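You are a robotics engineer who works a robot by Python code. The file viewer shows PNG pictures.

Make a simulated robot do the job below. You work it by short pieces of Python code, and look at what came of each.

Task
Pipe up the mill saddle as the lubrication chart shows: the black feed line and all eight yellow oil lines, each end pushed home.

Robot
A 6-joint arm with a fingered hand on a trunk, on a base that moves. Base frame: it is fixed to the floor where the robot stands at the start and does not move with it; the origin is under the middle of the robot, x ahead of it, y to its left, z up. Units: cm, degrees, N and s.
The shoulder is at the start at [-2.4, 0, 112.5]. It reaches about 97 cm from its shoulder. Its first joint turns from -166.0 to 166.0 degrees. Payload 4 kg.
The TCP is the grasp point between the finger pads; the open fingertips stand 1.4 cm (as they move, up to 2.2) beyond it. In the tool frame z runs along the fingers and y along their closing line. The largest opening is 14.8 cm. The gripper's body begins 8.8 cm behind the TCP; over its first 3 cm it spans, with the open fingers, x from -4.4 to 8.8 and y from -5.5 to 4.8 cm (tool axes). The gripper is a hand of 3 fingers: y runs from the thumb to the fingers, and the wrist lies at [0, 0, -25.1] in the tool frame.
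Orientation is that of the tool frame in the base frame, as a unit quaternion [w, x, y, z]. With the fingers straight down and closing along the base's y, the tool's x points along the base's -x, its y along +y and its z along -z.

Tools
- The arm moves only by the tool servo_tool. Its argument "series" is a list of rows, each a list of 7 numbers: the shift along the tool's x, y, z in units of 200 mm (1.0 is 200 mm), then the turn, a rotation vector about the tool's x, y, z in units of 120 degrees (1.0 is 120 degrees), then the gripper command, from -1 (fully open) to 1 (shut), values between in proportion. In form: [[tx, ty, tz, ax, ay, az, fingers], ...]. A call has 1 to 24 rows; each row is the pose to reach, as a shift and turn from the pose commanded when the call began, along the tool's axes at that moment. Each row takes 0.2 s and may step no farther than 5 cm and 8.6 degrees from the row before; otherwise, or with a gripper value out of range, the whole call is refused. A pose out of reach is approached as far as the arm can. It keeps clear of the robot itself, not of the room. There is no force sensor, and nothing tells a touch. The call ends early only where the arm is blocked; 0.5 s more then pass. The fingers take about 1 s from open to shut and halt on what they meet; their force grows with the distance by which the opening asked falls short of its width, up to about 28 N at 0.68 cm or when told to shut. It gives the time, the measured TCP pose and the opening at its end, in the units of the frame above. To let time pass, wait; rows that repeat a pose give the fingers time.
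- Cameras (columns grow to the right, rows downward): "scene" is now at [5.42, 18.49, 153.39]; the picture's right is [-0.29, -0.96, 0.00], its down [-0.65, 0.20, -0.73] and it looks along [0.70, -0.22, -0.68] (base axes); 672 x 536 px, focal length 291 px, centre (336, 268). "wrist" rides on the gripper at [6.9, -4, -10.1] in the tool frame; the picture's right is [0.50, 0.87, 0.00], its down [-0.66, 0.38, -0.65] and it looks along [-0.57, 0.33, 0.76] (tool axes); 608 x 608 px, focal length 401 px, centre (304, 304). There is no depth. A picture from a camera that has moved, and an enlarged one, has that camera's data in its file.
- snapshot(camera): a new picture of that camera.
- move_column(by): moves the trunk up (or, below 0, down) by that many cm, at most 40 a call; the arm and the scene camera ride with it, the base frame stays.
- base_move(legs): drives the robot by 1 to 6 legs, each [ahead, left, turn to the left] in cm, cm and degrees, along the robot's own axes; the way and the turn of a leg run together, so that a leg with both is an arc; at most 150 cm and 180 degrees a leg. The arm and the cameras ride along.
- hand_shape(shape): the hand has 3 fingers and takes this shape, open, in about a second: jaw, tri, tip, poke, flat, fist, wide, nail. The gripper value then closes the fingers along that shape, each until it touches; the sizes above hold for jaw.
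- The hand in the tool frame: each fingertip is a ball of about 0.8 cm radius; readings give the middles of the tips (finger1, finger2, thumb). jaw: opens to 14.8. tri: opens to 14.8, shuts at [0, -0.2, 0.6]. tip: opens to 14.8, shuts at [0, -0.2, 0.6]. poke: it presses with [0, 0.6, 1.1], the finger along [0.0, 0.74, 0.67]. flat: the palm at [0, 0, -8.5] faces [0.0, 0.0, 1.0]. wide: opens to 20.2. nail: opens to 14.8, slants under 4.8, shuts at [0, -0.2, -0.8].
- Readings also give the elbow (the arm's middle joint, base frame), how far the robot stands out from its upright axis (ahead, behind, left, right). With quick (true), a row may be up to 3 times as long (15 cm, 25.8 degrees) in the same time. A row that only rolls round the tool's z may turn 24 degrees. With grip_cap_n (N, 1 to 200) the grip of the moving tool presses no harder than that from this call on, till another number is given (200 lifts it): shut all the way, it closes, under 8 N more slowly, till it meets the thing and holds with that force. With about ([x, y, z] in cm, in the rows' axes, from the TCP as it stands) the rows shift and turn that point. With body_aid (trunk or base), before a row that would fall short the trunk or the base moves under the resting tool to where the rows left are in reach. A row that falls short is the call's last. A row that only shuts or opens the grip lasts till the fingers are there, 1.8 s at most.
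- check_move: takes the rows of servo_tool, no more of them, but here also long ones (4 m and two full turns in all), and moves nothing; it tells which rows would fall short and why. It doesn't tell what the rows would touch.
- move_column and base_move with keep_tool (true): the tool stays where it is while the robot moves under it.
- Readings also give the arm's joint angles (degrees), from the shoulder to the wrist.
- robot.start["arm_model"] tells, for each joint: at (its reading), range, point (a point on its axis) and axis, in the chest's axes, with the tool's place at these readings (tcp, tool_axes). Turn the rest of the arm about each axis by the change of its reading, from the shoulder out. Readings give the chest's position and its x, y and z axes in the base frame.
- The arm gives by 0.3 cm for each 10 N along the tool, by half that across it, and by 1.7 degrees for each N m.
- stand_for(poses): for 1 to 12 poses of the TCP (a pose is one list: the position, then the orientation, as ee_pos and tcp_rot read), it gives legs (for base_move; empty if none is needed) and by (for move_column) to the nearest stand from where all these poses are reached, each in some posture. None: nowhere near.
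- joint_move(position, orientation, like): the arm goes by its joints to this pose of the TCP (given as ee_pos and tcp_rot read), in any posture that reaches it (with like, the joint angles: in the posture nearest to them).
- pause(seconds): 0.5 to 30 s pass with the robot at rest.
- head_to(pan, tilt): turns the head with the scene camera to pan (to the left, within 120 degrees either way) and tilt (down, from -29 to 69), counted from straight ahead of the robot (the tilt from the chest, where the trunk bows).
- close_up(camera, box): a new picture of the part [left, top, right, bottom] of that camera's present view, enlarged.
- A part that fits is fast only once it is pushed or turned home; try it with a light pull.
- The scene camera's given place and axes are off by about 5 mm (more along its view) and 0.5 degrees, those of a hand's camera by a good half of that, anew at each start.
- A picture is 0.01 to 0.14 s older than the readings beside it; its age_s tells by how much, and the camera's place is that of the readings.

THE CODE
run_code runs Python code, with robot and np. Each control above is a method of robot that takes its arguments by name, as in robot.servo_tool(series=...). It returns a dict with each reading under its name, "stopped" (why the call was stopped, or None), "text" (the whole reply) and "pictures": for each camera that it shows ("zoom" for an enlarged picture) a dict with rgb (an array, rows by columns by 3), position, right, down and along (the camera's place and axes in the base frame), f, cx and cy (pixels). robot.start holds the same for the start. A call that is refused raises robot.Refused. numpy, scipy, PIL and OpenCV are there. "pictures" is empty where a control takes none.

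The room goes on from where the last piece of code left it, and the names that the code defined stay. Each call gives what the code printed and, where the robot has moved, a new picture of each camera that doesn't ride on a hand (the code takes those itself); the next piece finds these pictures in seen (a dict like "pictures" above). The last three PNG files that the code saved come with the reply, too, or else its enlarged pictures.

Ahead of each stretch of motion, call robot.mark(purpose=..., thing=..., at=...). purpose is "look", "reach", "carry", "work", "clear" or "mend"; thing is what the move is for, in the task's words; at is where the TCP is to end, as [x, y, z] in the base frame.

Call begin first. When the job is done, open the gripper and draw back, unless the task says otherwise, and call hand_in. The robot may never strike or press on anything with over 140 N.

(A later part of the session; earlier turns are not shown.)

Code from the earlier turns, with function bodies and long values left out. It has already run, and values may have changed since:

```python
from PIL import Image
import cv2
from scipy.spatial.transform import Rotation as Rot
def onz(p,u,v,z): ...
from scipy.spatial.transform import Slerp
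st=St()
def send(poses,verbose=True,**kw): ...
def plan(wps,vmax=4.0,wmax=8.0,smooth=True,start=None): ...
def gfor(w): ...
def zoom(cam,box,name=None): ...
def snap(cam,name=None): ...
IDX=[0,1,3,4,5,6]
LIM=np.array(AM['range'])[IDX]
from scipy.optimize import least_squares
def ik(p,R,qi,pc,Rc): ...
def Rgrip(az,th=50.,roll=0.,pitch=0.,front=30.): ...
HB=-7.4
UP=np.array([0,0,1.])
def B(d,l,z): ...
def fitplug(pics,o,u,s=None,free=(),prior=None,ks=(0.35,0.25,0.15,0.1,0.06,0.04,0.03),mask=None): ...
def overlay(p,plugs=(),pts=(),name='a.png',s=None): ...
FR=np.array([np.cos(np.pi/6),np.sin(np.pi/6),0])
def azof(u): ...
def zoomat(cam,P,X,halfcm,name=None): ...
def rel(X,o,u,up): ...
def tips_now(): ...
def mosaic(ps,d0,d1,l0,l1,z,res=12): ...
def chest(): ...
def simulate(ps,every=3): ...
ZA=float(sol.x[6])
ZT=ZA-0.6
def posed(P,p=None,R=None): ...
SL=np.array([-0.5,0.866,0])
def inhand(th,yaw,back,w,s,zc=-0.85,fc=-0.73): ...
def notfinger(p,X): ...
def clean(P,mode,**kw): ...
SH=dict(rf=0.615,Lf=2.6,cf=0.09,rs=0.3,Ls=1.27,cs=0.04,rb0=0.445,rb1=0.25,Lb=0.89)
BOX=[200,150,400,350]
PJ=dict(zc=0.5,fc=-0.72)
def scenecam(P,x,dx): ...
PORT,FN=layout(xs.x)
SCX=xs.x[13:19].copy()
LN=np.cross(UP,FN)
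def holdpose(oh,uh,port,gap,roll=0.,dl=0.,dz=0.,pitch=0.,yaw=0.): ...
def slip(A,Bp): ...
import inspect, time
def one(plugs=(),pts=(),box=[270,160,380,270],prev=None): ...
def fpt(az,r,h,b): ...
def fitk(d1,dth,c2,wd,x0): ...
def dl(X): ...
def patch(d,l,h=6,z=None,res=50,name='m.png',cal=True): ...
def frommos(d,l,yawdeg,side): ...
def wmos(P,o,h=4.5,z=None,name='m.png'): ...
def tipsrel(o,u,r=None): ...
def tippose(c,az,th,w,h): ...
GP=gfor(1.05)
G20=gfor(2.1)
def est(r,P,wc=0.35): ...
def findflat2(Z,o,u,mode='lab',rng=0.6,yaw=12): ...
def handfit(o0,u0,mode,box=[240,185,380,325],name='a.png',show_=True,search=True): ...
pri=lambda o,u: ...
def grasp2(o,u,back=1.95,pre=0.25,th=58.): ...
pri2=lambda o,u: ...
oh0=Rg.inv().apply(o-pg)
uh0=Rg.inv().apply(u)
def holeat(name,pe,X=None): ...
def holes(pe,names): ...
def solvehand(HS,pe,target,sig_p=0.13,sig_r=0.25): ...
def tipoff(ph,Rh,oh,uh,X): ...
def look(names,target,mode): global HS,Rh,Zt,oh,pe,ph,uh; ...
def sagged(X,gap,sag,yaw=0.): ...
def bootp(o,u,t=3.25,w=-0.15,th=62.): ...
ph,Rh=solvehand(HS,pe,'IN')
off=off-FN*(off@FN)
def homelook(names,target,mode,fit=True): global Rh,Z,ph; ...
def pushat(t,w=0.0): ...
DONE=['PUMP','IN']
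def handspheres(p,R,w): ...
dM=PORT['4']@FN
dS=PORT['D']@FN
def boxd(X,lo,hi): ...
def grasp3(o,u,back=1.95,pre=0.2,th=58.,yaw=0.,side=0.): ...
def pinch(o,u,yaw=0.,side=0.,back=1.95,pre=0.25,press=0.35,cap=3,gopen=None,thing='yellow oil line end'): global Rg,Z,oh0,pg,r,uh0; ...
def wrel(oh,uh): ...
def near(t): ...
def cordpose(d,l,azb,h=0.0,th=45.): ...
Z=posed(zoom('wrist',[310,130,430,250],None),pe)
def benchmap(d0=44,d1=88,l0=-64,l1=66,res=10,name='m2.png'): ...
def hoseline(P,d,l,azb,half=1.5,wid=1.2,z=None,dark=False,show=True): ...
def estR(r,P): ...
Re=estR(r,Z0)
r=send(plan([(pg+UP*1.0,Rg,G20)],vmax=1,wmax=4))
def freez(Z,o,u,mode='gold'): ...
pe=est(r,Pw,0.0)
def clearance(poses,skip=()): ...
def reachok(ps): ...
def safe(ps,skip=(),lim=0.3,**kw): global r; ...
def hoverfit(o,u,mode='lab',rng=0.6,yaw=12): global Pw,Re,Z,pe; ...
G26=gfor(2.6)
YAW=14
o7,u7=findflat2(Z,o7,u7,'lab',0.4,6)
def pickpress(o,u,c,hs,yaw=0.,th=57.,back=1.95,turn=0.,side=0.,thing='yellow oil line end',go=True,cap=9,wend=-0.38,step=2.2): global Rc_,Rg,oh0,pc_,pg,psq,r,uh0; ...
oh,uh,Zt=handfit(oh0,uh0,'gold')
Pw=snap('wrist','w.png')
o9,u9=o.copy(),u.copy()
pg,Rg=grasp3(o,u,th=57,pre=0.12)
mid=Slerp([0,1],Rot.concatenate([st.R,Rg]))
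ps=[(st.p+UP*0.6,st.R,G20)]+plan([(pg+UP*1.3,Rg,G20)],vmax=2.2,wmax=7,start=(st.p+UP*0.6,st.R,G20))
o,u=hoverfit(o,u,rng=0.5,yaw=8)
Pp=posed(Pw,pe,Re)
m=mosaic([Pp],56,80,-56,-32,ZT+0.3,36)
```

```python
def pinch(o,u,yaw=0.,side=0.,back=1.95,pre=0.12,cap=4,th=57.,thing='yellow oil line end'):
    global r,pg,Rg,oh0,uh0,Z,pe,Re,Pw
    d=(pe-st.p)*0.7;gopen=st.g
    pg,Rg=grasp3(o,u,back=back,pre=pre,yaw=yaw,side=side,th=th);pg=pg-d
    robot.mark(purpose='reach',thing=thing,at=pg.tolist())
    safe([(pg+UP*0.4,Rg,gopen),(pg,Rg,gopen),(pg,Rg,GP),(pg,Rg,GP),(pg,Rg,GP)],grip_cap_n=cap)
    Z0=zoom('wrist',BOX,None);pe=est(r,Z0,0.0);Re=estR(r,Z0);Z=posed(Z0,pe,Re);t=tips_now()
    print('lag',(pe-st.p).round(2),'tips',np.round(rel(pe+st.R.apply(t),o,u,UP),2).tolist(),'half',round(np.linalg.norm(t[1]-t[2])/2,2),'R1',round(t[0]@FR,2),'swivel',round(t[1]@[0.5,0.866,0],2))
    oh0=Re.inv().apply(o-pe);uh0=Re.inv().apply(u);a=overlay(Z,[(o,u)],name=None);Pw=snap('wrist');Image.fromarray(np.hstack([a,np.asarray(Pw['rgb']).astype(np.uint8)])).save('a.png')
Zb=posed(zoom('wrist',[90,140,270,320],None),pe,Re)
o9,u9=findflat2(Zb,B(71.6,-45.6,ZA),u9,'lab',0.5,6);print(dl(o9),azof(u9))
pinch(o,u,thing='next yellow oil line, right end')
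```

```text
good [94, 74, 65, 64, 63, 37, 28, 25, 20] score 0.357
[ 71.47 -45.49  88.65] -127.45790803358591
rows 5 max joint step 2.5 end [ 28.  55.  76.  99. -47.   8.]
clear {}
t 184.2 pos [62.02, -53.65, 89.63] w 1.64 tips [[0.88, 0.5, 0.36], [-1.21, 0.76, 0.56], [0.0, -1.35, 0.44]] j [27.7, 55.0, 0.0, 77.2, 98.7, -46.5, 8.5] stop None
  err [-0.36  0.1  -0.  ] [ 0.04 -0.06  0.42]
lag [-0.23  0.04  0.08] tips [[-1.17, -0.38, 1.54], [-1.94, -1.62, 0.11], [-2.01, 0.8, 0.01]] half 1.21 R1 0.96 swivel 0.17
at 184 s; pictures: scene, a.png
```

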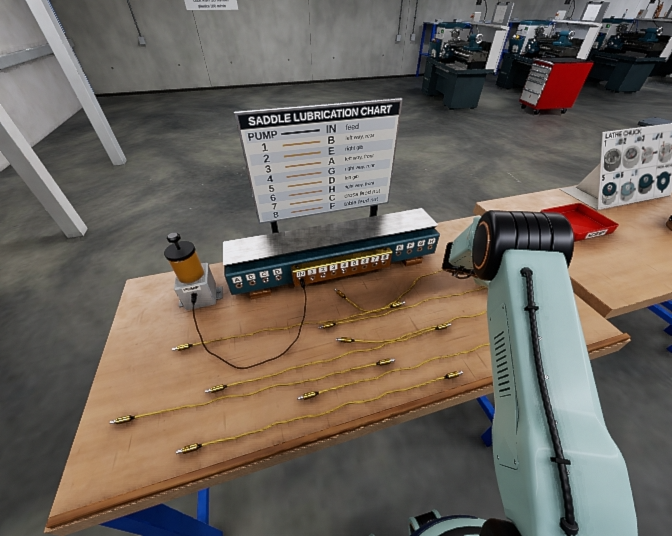

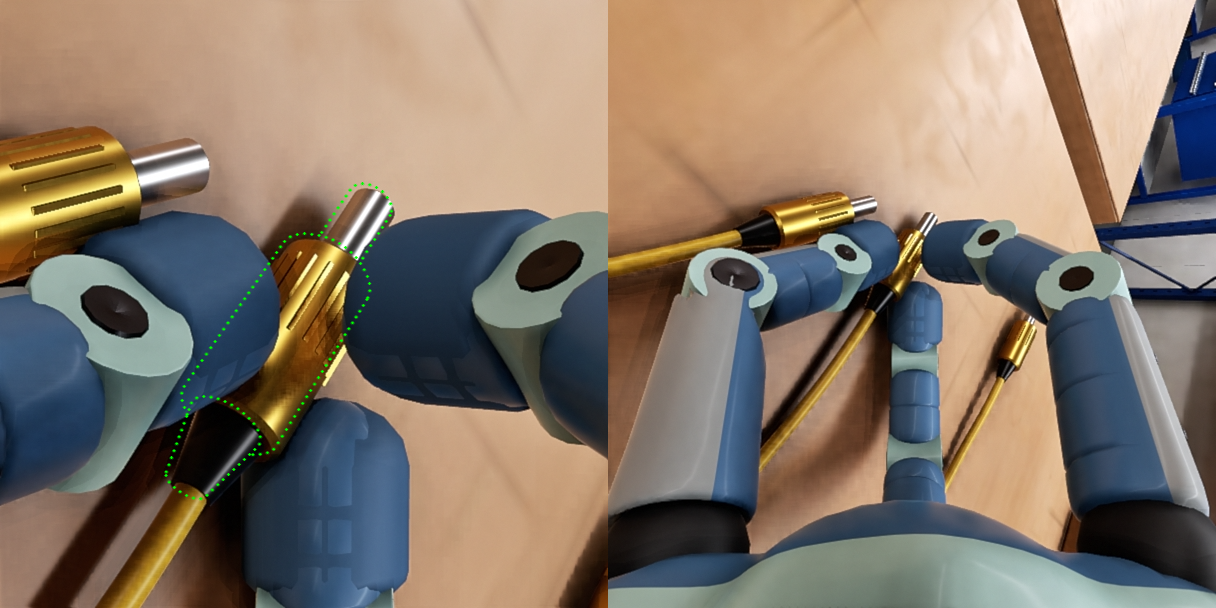

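```python
print(robot.check_move(series=[[0,0,0,0,0,0,st.g]])['text']); print(robot.check_move(series=[[0.5,0,0,0,0,0,st.g]])['text']); print(robot.check_move(series=[[0,0,-0.5,0,0,0,st.g]])); print(st.p)
```

```text
every row is in reach
fingertips at the last pose, as now bent (base frame): [[62.0, -54.6, 90.2], [60.9, -53.6, 88.8], [63.3, -53.9, 88.7]]
every row is in reach
fingertips at the last pose, as now bent (base frame): [[66.3, -60.0, 97.5], [65.1, -59.0, 96.0], [67.5, -59.3, 96.0]]
{'stopped': None, 'text': 'every row is in reach\nfingertips at the last pose, as now bent (base frame): [[63.3, -46.3, 95.7], [62.1, -45.3, 94.2], [64.5, -45.6, 94.2]]', 'every row is in reach': '', 'fingertips at the last pose, as now bent (base frame)': [[63.3, -46.3, 95.7], [62.1, -45.3, 94.2], [64.5, -45.6, 94.2]], 'pictures': {}}
[ 62.38 -53.75  89.63]
at 184 s; pictures: scene
```

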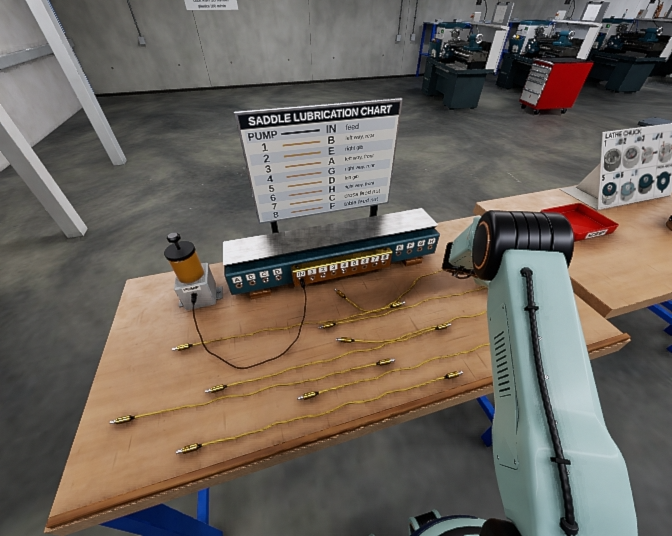

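```python
rng_=np.random.default_rng(1)
def recal(n=14,apply=True,verbose=True):
    obs=[];tries=0
    while len(obs)<n and tries<3*n:
        tries+=1
        dw=rng_.uniform([-14,-12,2],[0,12,18]);sh=st.R.inv().apply(dw);rv=rng_.uniform(-1,1,3)*[22,22,80]
        c=robot.check_move(series=[list(map(float,sh/20))+list(map(float,rv/120))+[float(st.g)]])
        if not c['text'].startswith('every row is in reach'): continue
        obs.append((sh,Rot.from_rotvec(rv,degrees=True),np.array(c['fingertips at the last pose, as now bent (base frame)'])))
    t0=np.array(st.r['fingertips'],float)
    def res(x):
        R=Rot.from_rotvec(x[3:6],degrees=True)*st.R;t=x[6:].reshape(3,3)
        return np.r_[np.concatenate([(st.p+x[:3]+R.apply(sh+Q.apply(t))-a).ravel()/0.03 for sh,Q,a in obs]),(x[6:]-t0.ravel())/0.15]
    s=least_squares(res,np.r_[np.zeros(6),t0.ravel()]);t=s.x[6:].reshape(3,3)
    if verbose: print('recal n',len(obs),'dp',s.x[:3].round(2),'dr',s.x[3:6].round(2),'rms',round(float(np.std(s.fun[:-9])*0.03),3),'tips',t.round(2).tolist())
    if apply: st.p=st.p+s.x[:3];st.R=Rot.from_rotvec(s.x[3:6],degrees=True)*st.R
    return t
t0_=time.time();t=recal(apply=False);t=recal(24);print(time.time()-t0_);print(tips_now())
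```

```text
recal n 14 dp [-0.22  0.1  -0.08] dr [ 0.1  -0.01  0.17] rms 0.026 tips [[0.92, 0.5, 0.41], [-1.19, 0.8, 0.5], [0.02, -1.3, 0.5]]
recal n 24 dp [-0.21  0.07 -0.06] dr [ 0.04 -0.1   0.28] rms 0.027 tips [[0.89, 0.51, 0.4], [-1.2, 0.8, 0.51], [-0.0, -1.3, 0.5]]
5.954570770263672
[[ 0.88  0.54  0.44]
 [-1.14  0.8   0.51]
 [-0.03 -1.35  0.52]]
at 184 s; pictures: scene
```

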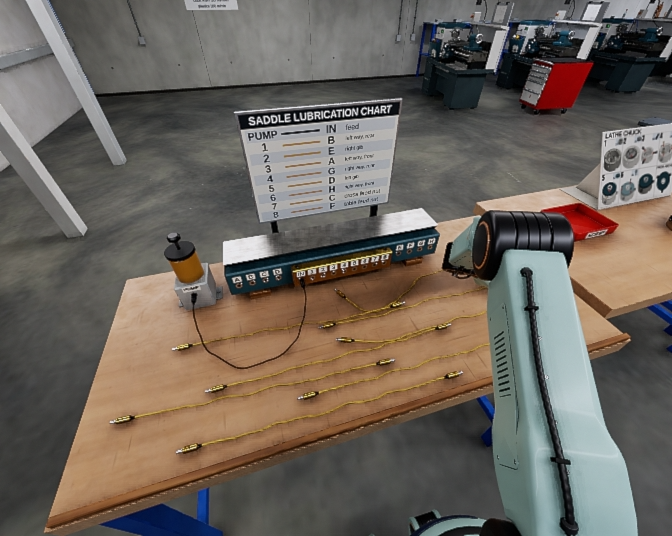

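```python
Z0=zoom('wrist',[90,130,270,310],None);pe=est(r,Z0,0.0);Zb=posed(Z0,pe,estR(r,Z0))
o9,u9=findflat2(Zb,o9,u9,'lab',0.4,6);print(dl(o9),azof(u9))
oh,uh,Zt=handfit(oh0,uh0,'gold',name='b.png');wrel(oh,uh)
def hop(c,hs,turn=0.,step=2.0,thing='yellow oil line end'):
    global r,pc_,Rc_
    p0,R0=st.p.copy(),st.R;Rc_=Rot.from_euler('z',turn,degrees=True)*R0;loc=-0.72*FR+[0,0,0.52]
    pc_=np.array([c[0],c[1],ZT+hs+0.6+0.2+0.3])-Rc_.apply(loc)
    D=pc_-p0;D[2]=0;n=max(2,int(np.ceil(max(np.linalg.norm(D)/step,abs(turn)/7))));sl=Slerp([0,1],Rot.concatenate([R0,Rc_]));lift=pc_[2]-p0[2]
    ps=[(p0+UP*0.55,R0,GP)]+([(p0+UP*1.2,R0,GP)] if hs>0.8 else [])
    fs=np.sin(np.linspace(0,1,n+1)[1:]*np.pi/2)**1.6
    ps+=[(p0+D*f+UP*lift,sl(f),GP) for f in fs]
    robot.mark(purpose='carry',thing=thing+' (seat it deeper in the fingers)',at=pc_.tolist());safe(ps)
hop(o9-u9*1.3,1.2,turn=-8,thing='yellow oil line, right end')
oh,uh,Zt=handfit(oh,uh,'gold');wrel(oh,uh);Pw=snap('wrist','w.png')
```

```text
good [94, 88, 81, 75, 60, 57, 55, 54, 42] score 0.402
[ 71.47 -45.5   88.65] -127.26426828135062
s0 0.05 th,yaw,back,w,s [58.33 -0.72  2.09  0.2   0.07] {'good': 87, 'spigot': 31, 'of': 100} [87, 86, 82, 80, 72, 71]
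tips rel plug [[-1.22, 0.05, 1.72], [-2.03, -1.19, 0.31], [-2.05, 1.22, 0.19]]
rows 4 max joint step 9.6 end [ 25.  61.  60. 113. -58.  -3.]
clear {}
t 185.5 pos [65.74, -53.23, 91.14] w 1.46 tips [[1.05, 0.52, 0.42], [-1.08, 0.76, 0.48], [-0.05, -1.39, 0.53]] j [24.7, 61.4, 0.0, 59.1, 113.3, -58.1, -3.4] stop None
  err [-0.07  0.02 -0.09] [ 0.01  0.3  -0.1 ]
s0 -0.00 th,yaw,back,w,s [58.41 -0.21  2.09  0.2  -0.  ] {'good': 111, 'spigot': 31, 'of': 117} [111, 107, 73, 73, 66, 65]
tips rel plug [[-1.19, 0.07, 1.76], [-2.02, -1.24, 0.35], [-2.12, 1.23, 0.23]]
at 186 s; pictures: scene, b.png, a.png, w.png
```

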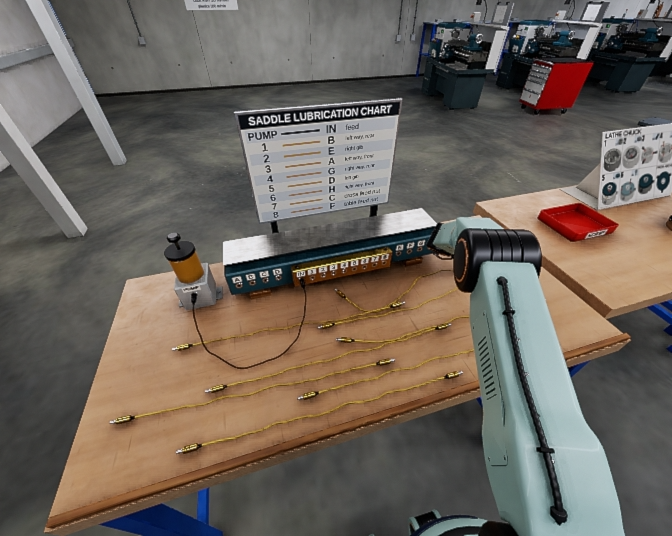

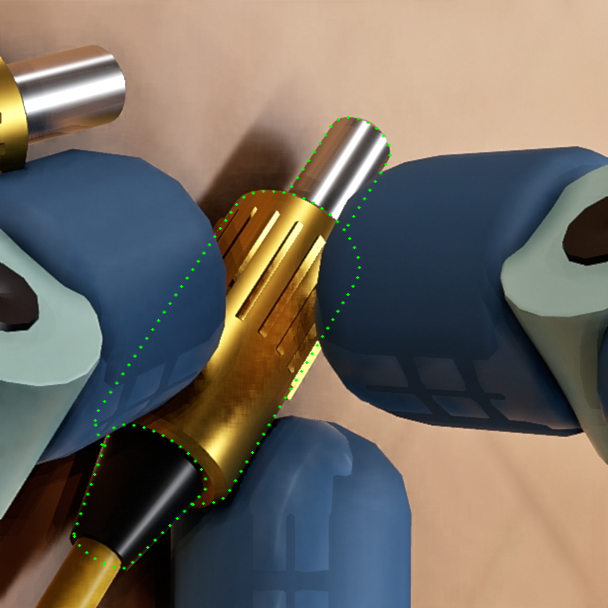

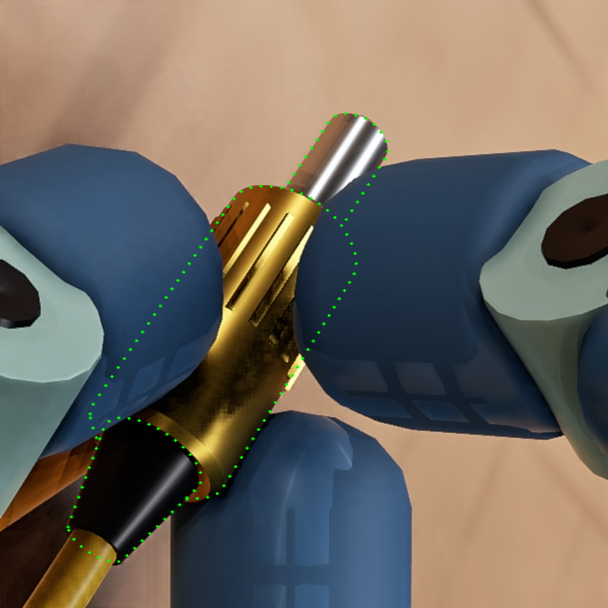

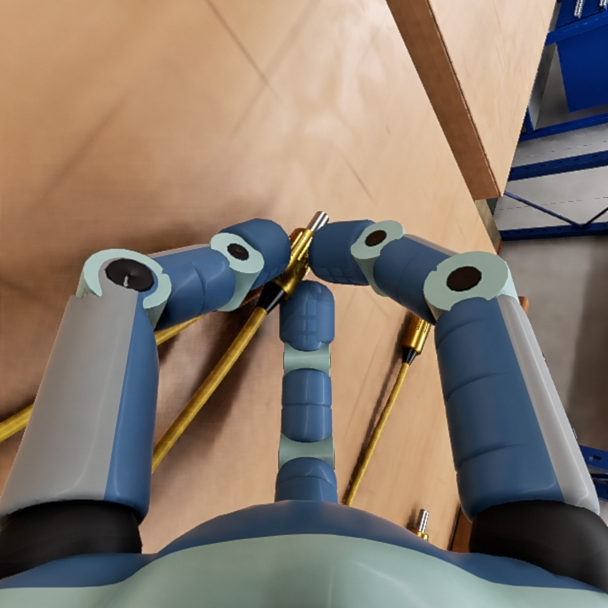

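```python
p0=st.p.copy()
r=send([(p0-UP*0.4,st.R,GP),(p0-UP*0.75,st.R,GP),(p0-UP*0.95,st.R,GP)])
o_,u_=inhand(58,0,2.05,-0.15,0,**PJ)
oh,uh,Zt=handfit(o_,u_,'gold');wrel(oh,uh);Pw=snap('wrist','w.png')
```

```text
t 186.6 pos [65.87, -53.31, 90.39] w 1.41 tips [[0.97, 0.49, 0.51], [-1.08, 0.76, 0.48], [-0.05, -1.39, 0.53]] j [24.6, 62.6, 0.0, 58.4, 112.9, -58.0, -2.9] stop None
  err [ 0.06 -0.06  0.11] [-0.27  0.17  0.11]
s0 0.09 th,yaw,back,w,s [61.86 -1.48  2.26 -0.32  0.1 ] {'good': 98, 'spigot': 31, 'of': 105} [98, 98, 77, 75, 64, 24]
tips rel plug [[-1.35, 0.19, 1.25], [-2.19, -1.23, -0.3], [-2.24, 1.24, -0.25]]
at 187 s; pictures: scene, a.png, w.png
```

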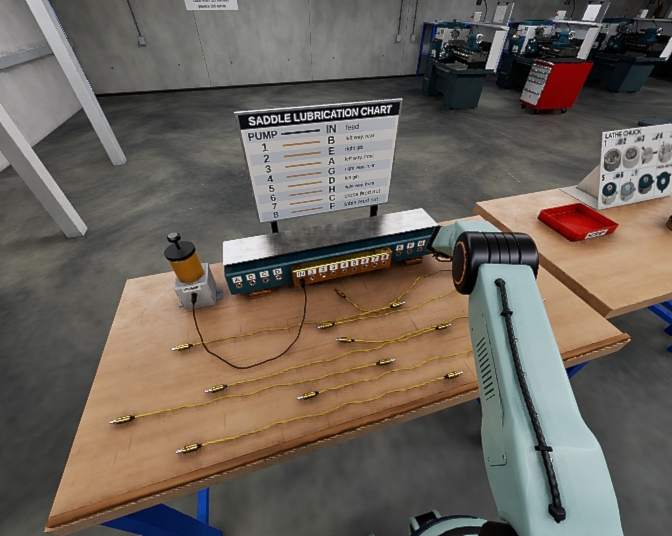

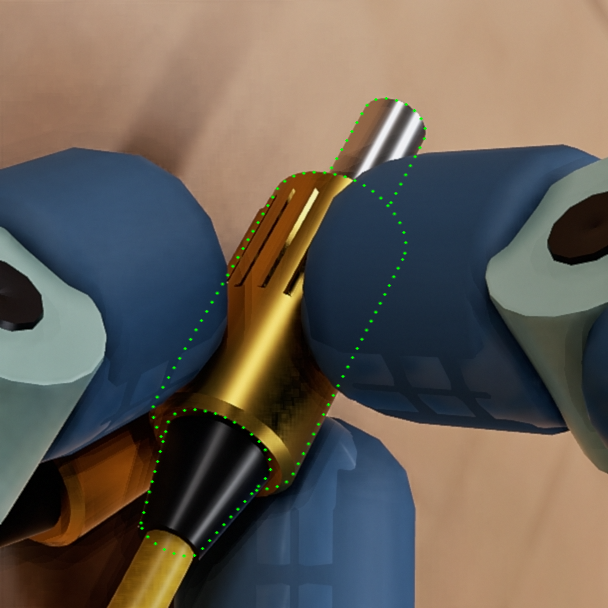

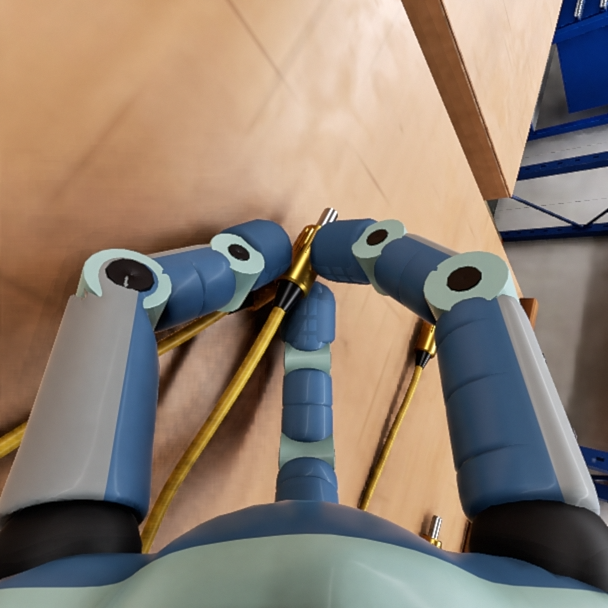

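```python
def handat(d,l,z,azb,pitch=0.,th=60.):
    R=Rgrip(HB+azb,th,0,pitch);return B(d,l,z)-R.apply(-0.72*FR+[0,0,0.52]),R,GP
wps=[(st.p+UP*4,st.R,GP),handat(69,-47,105,-85,8),handat(68,-53,128,-55,22),handat(69.5,-55,146.5,-25,28)]
ps=plan(wps,vmax=3.6,wmax=6);simulate(ps,3);clearance(ps)
pS,RS=holdpose(oh,uh,PORT['6'],gap=SH['Ls']+1.2)
wps2=[handat(69.5,-49,141,-15,26),handat(70,-25,118,5,14),handat(71,-9,103,5,4),(pS-FN*3+UP*2,RS,GP),(pS,RS,GP)]
ps2=plan(wps2,vmax=3.8,wmax=6,start=ps[-1]);simulate(ps+ps2,0);clearance(ps2)
```

```text
0 [ 25.  60.  60. 114. -58.  -4.] 0.0 
3 [ 27.  45.  79.  97. -51.   3.] 0.0 
6 [ 33.  33.  91.  76. -41.  11.] 0.0 
9 [ 41.  24.  93.  51. -28.  23.] 0.0 
12 [ 50.  19.  87.  -9. -15.  75.] 0.0 
15 [ 59.  23.  67. -82. -28. 147.] 0.0 
17 [ 62.  27.  56. -91. -36. 158.] 0.0 
rows 18 max joint step 34.8
clear {}
rows 40 max joint step 34.8
clear {'manifold': (2.91, 21, 0)}
at 187 s; pictures: none, as the robot has not moved
```

```python
def jtrace(ps):
    q=np.array(st.r['joint angles'])[IDX];pc,Rc=chest();Q=[q];em=0
    for p,R,g in ps:
        q,e=ik(p,R,q,pc,Rc);Q.append(q);em=max(em,e)
    Q=np.array(Q);return Q,abs(np.diff(Q,axis=0)).max(),em
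for azt,pt in[(-25,10),(-50,10),(-75,15),(-90,20),(-95,28),(-50,0)]:
    dd=65.5+5*np.cos(np.radians(azt));ll=-53+5*np.sin(np.radians(azt))
    wps=[(st.p+UP*4,st.R,GP),handat(69,-47,105,(-97+azt)/2,pt*0.3),handat(dd,ll+2,128,azt,pt*0.8),handat(dd,ll,146.5,azt,pt)]
    ps=plan(wps,vmax=3.6,wmax=6)
    wps2=[handat(dd+0.5,ll+7,140,azt*0.85,pt*0.8),handat(69,-27,119,azt*0.3,pt*0.2),handat(71,-10,103,0,0),(pS-FN*3+UP*2,RS,GP),(pS,RS,GP)]
    ps2=plan(wps2,vmax=3.8,wmax=6,start=ps[-1]);Q,mx,em=jtrace(ps+ps2)
    print(azt,pt,'step',round(mx,1),'j6 max',Q[:,4].max().round(),'elbow min',Q[:,2].min().round(),'j7',Q[:,5].min().round(),Q[:,5].max().round(),'top',Q[len(ps)].round(),round(em,2))
```

```text
-25 10 step 44.9 j6 max -10.0 elbow min -107.0 j7 -4.0 235.0 top [  61.   44.   12. -137.  -58.  208.] 0.5
-50 10 step 51.6 j6 max -5.0 elbow min 31.0 j7 -295.0 7.0 top [  53.   33.   31.  187.  -41. -120.] 0.0
-75 15 step 435.6 j6 max 47.0 elbow min 27.0 j7 -475.0 16.0 top [ 44.  36.  27. 141. -49. -77.] 0.0
-90 20 step 42.1 j6 max -8.0 elbow min 12.0 j7 -66.0 93.0 top [ 40.  46.  12. 123. -62. -66.] 0.63
-95 28 step 26.0 j6 max -13.0 elbow min 12.0 j7 -57.0 84.0 top [ 38.  49.  12. 110. -63. -57.] 0.07
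-50 0 step 29.9 j6 max -14.0 elbow min 12.0 j7 -295.0 -0.0 top [  54.   41.   12.  186.  -59. -119.] 2.26
at 187 s; pictures: none, as the robot has not moved
```

```python
for azt,pt,dd,ll in[(-95,28,64.5,-55),(-90,30,64,-56),(-85,35,64.5,-56),(-100,35,63.5,-55)]:
    wps=[(st.p+UP*4,st.R,GP),handat(68,-47,105,-97,pt*0.3),handat(dd+1,ll+3,128,azt,pt*0.8),handat(dd,ll,146,azt,pt)]
    ps=plan(wps,vmax=3.6,wmax=6)
    wps2=[handat(dd,ll+7,139,azt,pt*0.85),handat(66,-30,120,azt,pt*0.3),handat(68,-19,109,-65,0),handat(71,-9,102,-15,0),(pS-FN*3+UP*2,RS,GP),(pS,RS,GP)]
    ps2=plan(wps2,vmax=3.8,wmax=7,start=ps[-1]);Q,mx,em=jtrace(ps+ps2)
    print(azt,pt,len(ps),len(ps2),'step',round(mx,1),'j6 max',Q[:,4].max().round(),'elbow min',Q[:,2].min().round(),'j7',Q[:,5].min().round(),Q[:,5].max().round(),'top',Q[len(ps)].round(),round(em,2))
```

```text
-95 28 18 26 step 14.4 j6 max -35.0 elbow min 39.0 j7 -42.0 65.0 top [ 36.  35.  39. 102. -61. -42.] 0.0
-90 30 18 26 step 14.3 j6 max -35.0 elbow min 50.0 j7 -35.0 66.0 top [ 38.  30.  50.  98. -53. -35.] 0.0
-85 35 18 26 step 14.3 j6 max -35.0 elbow min 58.0 j7 -22.0 66.0 top [ 40.  26.  60.  86. -47. -22.] 0.0
-100 35 18 27 step 14.3 j6 max -35.0 elbow min 42.0 j7 -34.0 66.0 top [ 36.  36.  42.  91. -65. -34.] 0.0
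at 187 s; pictures: none, as the robot has not moved
```

```python
azt,pt,dd,ll=-90,32,64.5,-56
top=handat(dd,ll,146,azt,pt)
ps=plan([(st.p+UP*4,st.R,GP),handat(68,-47,105,-95,11),handat(67,-49,113,-93,18)],vmax=3.4,wmax=6)
robot.mark(purpose='carry',thing='yellow oil line for 6-H (lift it free of the others)',at=top[0].tolist())
safe(ps,grip_cap_n=5)
oh,uh,Zt=handfit(oh,uh,'gold');wrel(oh,uh);
```

```text
rows 9 max joint step 5.2 end [ 29.  39.  80.  88. -61.   4.]
clear {}
t 189.0 pos [60.19, -56.98, 113.82] w 1.37 tips [[0.98, 0.4, 0.48], [-1.26, 0.79, 0.52], [0.03, -1.44, 0.65]] j [29.0, 39.2, 0.0, 79.3, 88.5, -60.6, 3.6] stop None
  err [-0.01 -0.11  0.01] [-0.    0.1  -0.09]
s0 0.03 th,yaw,back,w,s [63.56  1.39  2.23 -0.29  0.04] {'good': 77, 'spigot': 27, 'of': 101} [77, 74, 68, 66, 57, 51]
tips rel plug [[-1.53, 0.25, 1.39], [-2.15, -1.21, -0.21], [-2.27, 1.22, -0.27]]
at 189 s; pictures: scene, a.png
```

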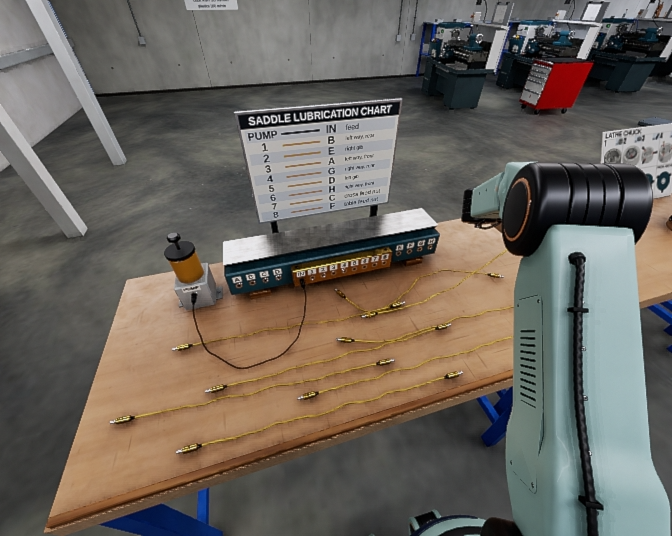

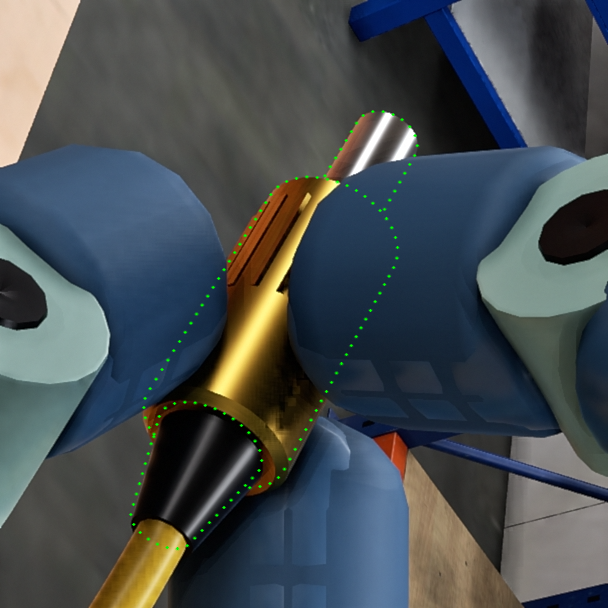

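```python
ps=plan([handat(dd+1,ll+3,128,azt,pt*0.8),top],vmax=3.2,wmax=6)
safe(ps)
oh,uh,Zt=handfit(oh,uh,'gold');wrel(oh,uh);
Ps=snap('scene');zoomat('scene',Ps,B(65,-48,95),18,'s.png');
```

```text
rows 13 max joint step 4.8 end [ 38.  30.  51.  94. -53. -32.]
clear {}
t 192.0 pos [56.77, -63.18, 146.44] w 1.45 tips [[0.92, 0.52, 0.39], [-1.22, 0.84, 0.58], [-0.03, -1.36, 0.53]] j [38.1, 30.4, 0.0, 50.9, 94.4, -52.8, -32.2] stop None
  err [-0.05  0.12 -0.26] [0.23 0.12 0.1 ]
s0 0.04 th,yaw,back,w,s [62.54 -0.2   2.16 -0.31  0.04] {'good': 75, 'spigot': 31, 'of': 82} [75, 75, 60, 50, 44, 34]
tips rel plug [[-1.43, 0.07, 1.23], [-1.99, -1.21, -0.29], [-2.08, 1.2, -0.24]]
at 196 s; pictures: scene, a.png, s.png
```

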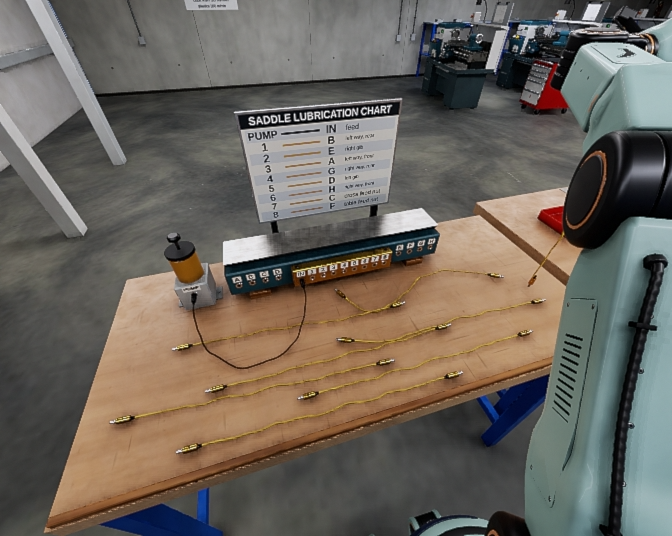

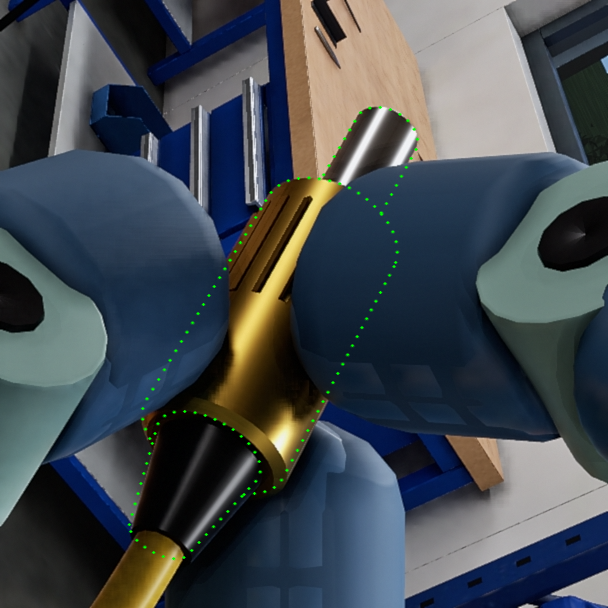

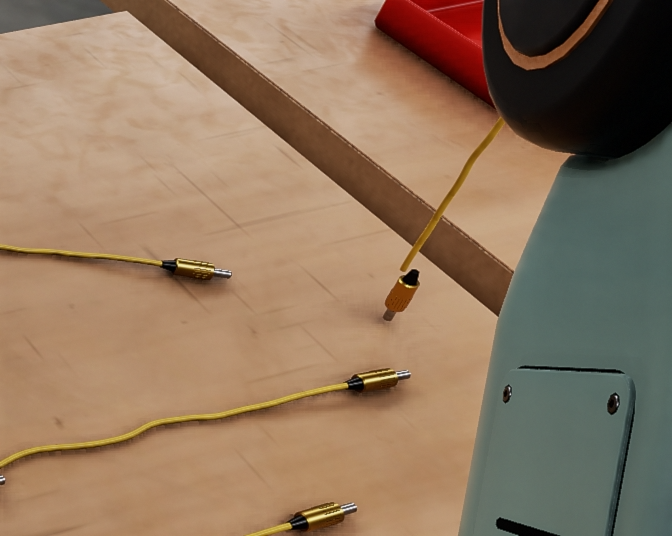

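```python
ims=[]
for i in range(6):
    Zs=zoom('scene',[480,240,580,320],None);ims.append(cv2.resize(np.asarray(Zs['rgb']).astype(np.uint8),(400,320)))
Image.fromarray(np.vstack([np.hstack(ims[:3]),np.hstack(ims[3:])])).save('s.png')
for uv in [(529,286)]: print(dl(onz(scenecam(Ps,SCX,0),*uv,ZT+1.5)))
```

```text
[ 64.91 -50.27  89.54]
at 200 s; pictures: s.png
```

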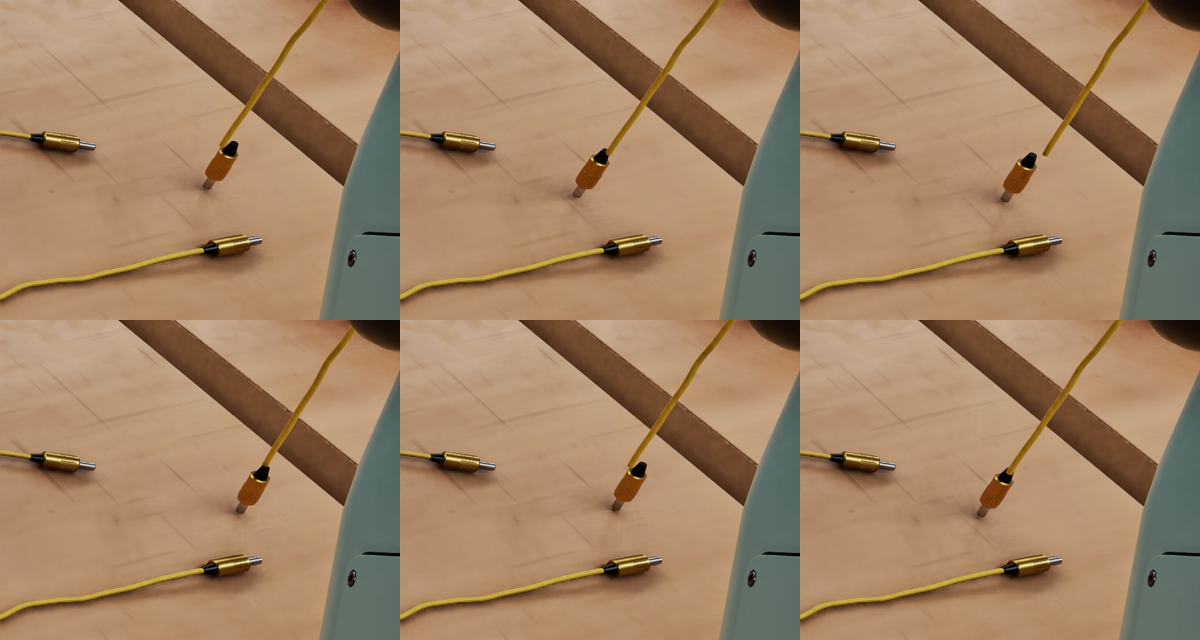

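```python
TGT='6'
pS,RS=holdpose(oh,uh,PORT[TGT],gap=SH['Ls']+1.0)
wps2=[handat(dd,ll+3,142,azt,pt*0.9),handat(65,-31,120,azt,pt*0.3),handat(67,-19,109,-65,0),handat(70.5,-9,102,-15,0),(pS-FN*3+UP*1.5,RS,GP),(pS,RS,GP)]
ps2=plan(wps2,vmax=3.6,wmax=7)
robot.mark(purpose='carry',thing='yellow oil line for 6-H, first end to port 6',at=pS.tolist())
safe(ps2)
v=look(near(TGT),TGT,'gold');wrel(oh,uh);print('true-cmd',((ph-st.p)@np.c_[FN,LN,UP]).round(2));benchmap()
```

```text
rows 27 max joint step 14.2 end [ 11.  34. 122. -14. -47.  66.]
clear {'manifold': (2.64, 26, 0)}
t 208.3 pos [76.77, -14.14, 94.37] w 1.29 tips [[0.92, 0.52, 0.39], [-1.1, 0.74, 0.57], [-0.02, -1.3, 0.47]] j [11.1, 34.1, 0.0, 122.2, -13.4, -47.1, 65.7] stop None
  err [-0.05 -0.16 -0.  ] [-0.1  -0.13 -0.34]
[('4', np.float64(1.02)), ('5', np.float64(1.02)), ('6', np.float64(1.02))]
dp [-0.01  0.05  0.02] dr [-0.01 -0.    0.02] res [-0.0, -0.0, -0.0, -0.0, 0.0, 0.0]
s0 0.04 th,yaw,back,w,s [65.68  1.36  2.22 -0.3   0.04] {'good': 81, 'spigot': 30, 'of': 90} [81, 70, 65, 63, 63, 58]
tip: depth -0.95 left -0.14 up -0.11 yaw -1.5 pitch -3.1
tips rel plug [[-1.53, 0.03, 1.34], [-2.06, -1.15, -0.31], [-2.22, 1.15, -0.19]]
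true-cmd [-0.02 -0.05  0.09]
at 208 s; pictures: scene, a.png, m2.png
```

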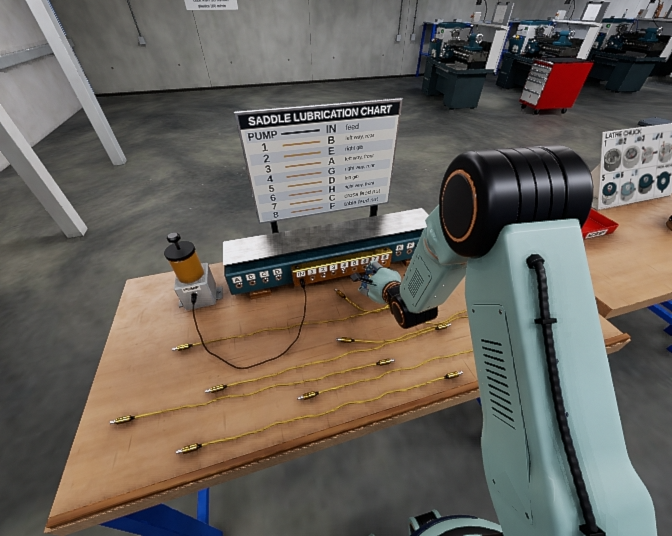

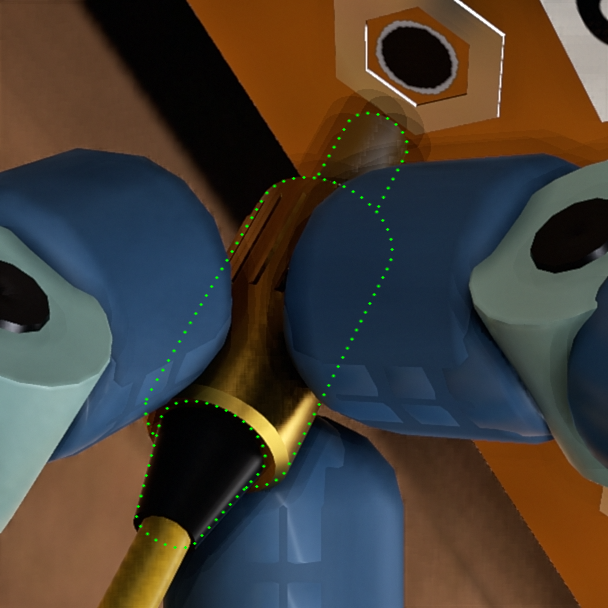

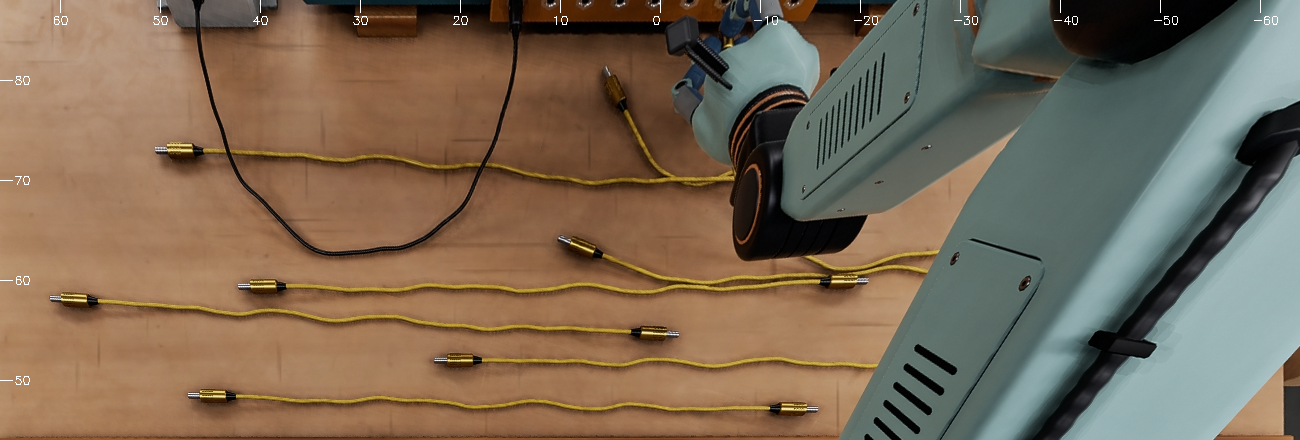

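```python
def aim(v,ka=0.6):
    """commanded pose that puts the spigot's tip on the port's axis at depth 0"""
    tip=st.p+st.R.apply(oh+uh*SH['Ls'])
    Q=Rot.from_rotvec((-UP*v[3]+LN*v[4])*ka,degrees=True)
    return tip+Q.apply(st.p-tip)-FN*v[0]-LN*v[1]-UP*v[2],Q*st.R
pA,RA=aim(v)
robot.mark(purpose='work',thing='yellow oil line end into port 6',at=(pA+FN*0.8).tolist())
r=send([(pA-FN*0.55,RA,GP),(pA-FN*0.2,RA,GP),(pA+FN*0.05,RA,GP),(pA+FN*0.3,RA,GP)])
v=look(near(TGT),TGT,'gold')
```

```text
t 209.5 pos [78.08, -14.15, 94.31] w 1.28 tips [[0.92, 0.52, 0.39], [-1.1, 0.74, 0.57], [-0.02, -1.3, 0.47]] j [11.2, 35.8, 0.0, 120.1, -14.5, -48.6, 66.0] stop None
  err [ 0.04 -0.1  -0.05] [-0.09 -0.03 -0.08]
[('4', np.float64(1.02)), ('5', np.float64(1.02)), ('8', np.float64(1.03))]
dp [-0.11  0.04 -0.02] dr [-0.06  0.02  0.  ] res [-0.1, 0.0, 0.0, -0.1, 0.0, 0.1]
s0 0.07 th,yaw,back,w,s [65.13  1.43  2.25 -0.25  0.07] {'good': 84, 'spigot': 21, 'of': 95} [84, 83, 70, 66, 62, 54]
tip: depth 0.27 left -0.08 up -0.09 yaw -0.7 pitch -0.7
at 209 s; pictures: scene, a.png
```

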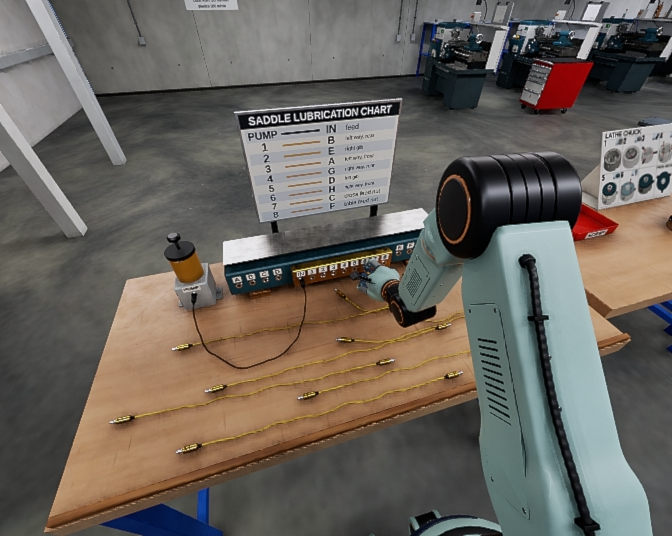

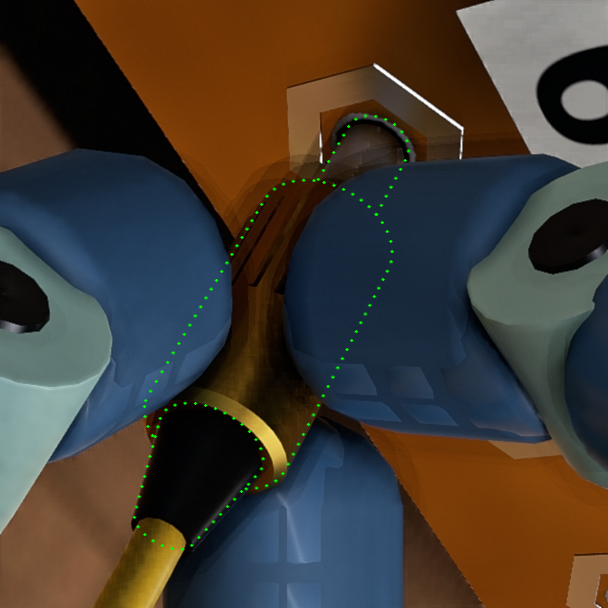

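```python
r=send([(pA+FN*0.6,RA,GP),(pA+FN*0.9,RA,GP),(pA+FN*1.1,RA,GP)],grip_cap_n=10)
v=look(near(TGT),TGT,'gold');wrel(oh,uh);print('true-cmd',((ph-st.p)@np.c_[FN,LN,UP]).round(2))
```

```text
t 210.4 pos [78.64, -14.3, 94.37] w 1.3 tips [[0.75, 0.41, 0.36], [-1.14, 0.71, 0.45], [-0.02, -1.3, 0.47]] j [11.1, 36.3, 0.0, 118.7, -14.5, -47.7, 66.2] stop None
  err [-0.2  -0.15  0.01] [-0.18 -0.05 -0.14]
[('4', np.float64(1.02)), ('5', np.float64(1.02)), ('8', np.float64(1.03))]
dp [-0.08  0.04  0.02] dr [-0.06  0.01 -0.02] res [0.0, 0.0, -0.1, -0.1, 0.1, 0.1]
s0 0.02 th,yaw,back,w,s [65.76  1.48  2.02 -0.29  0.02] {'good': 62, 'spigot': 7, 'of': 73} [62, 59, 56, 54, 47, 40]
tip: depth 0.73 left -0.04 up -0.05 yaw -0.8 pitch -1.3
tips rel plug [[-1.53, 0.05, 1.23], [-1.94, -1.11, -0.2], [-1.94, 1.11, -0.17]]
true-cmd [-0.19 -0.1   0.06]
at 210 s; pictures: scene, a.png
```

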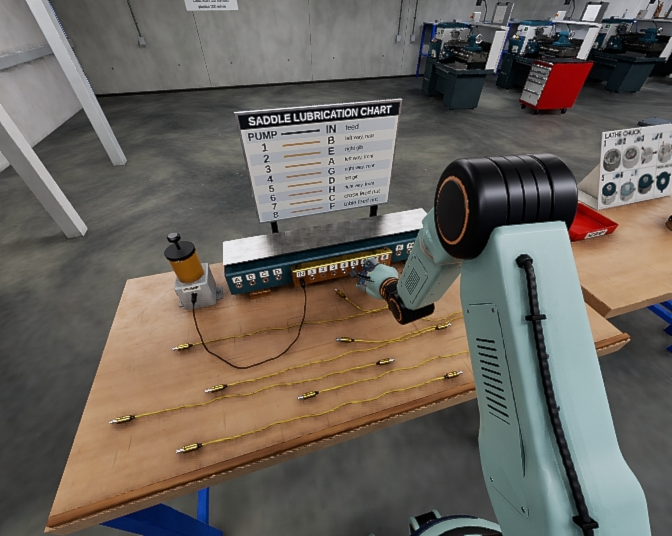

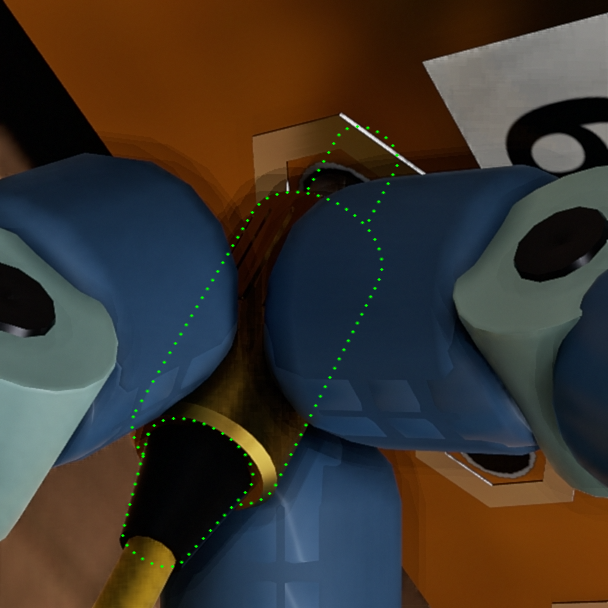

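```python
import inspect
print('FR',FR,'SL',SL,'off',off,'pA',pA,'BOX',BOX)
Pw=snap('wrist');Z0=zoom('wrist',[200,130,440,370]);
Image.fromarray(np.hstack([np.asarray(Pw['rgb']).astype(np.uint8),np.asarray(Z0['rgb']).astype(np.uint8)])).save('a.png')
benchmap()
```

```text
FR [0.87 0.5  0.  ] SL [-0.5   0.87  0.  ] off [0.   0.02 0.01] pA [ 77.74 -14.02  94.36] BOX [200, 150, 400, 350]
at 210 s; pictures: a.png, m2.png
```

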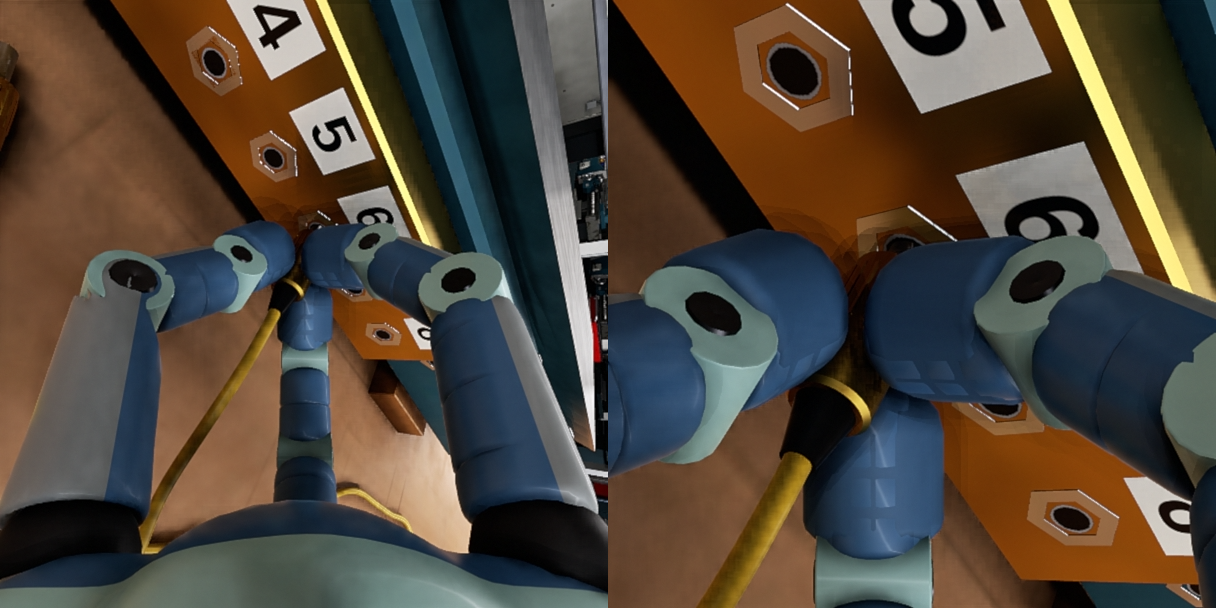

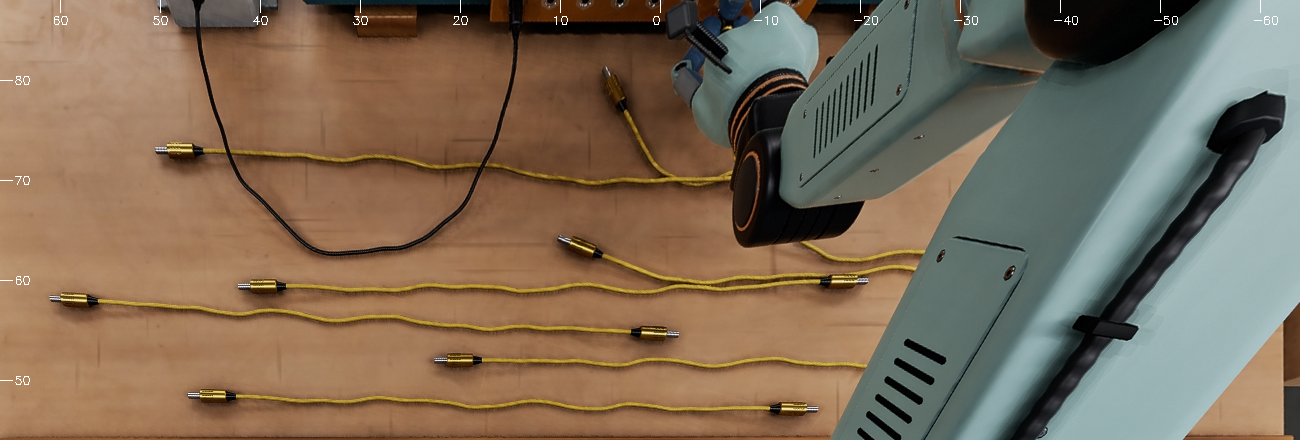

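```python
G06=gfor(0.5)
Xp=PORT['6']
robot.mark(purpose='work',thing='yellow oil line end in port 6 (push home)',at=(pA+FN*2.15).tolist())
safe([(pA+FN*1.1,RA,G06),(pA+FN*1.5,RA,G06),(pA+FN*1.85,RA,G06),(pA+FN*2.15,RA,G06)],grip_cap_n=28,lim=-0.5)
homelook(near('6'),'6','gold')
```

```text
rows 4 max joint step 0.8 end [ 11.  37. 116. -15. -46.  67.]
clear {'manifold': (-0.29, 3, 0), 'saddle': (2.46, 3, 0)}
t 211.7 pos [79.91, -14.25, 94.75] w 1.15 tips [[0.17, 0.01, 0.04], [-0.25, 0.83, 0.28], [-0.06, -0.84, 0.25]] j [10.7, 36.6, 0.0, 116.6, -14.6, -46.1, 66.7] stop None
  err [0.03 0.04 0.39] [-0.16 -0.3  -0.08]
dp [-0.04  0.08  0.07] dr [-0.05  0.    0.05] res [-0.1, -0.1, 0.1, 0.1, 0.1, -0.0]
['4', '5', '8'] lag [0.01 0.05 0.49] tips [[-1.16, 0.4, 1.28], [-1.01, -0.79, 1.08], [-1.26, 1.19, 0.27]]
at 212 s; pictures: scene, a.png
```

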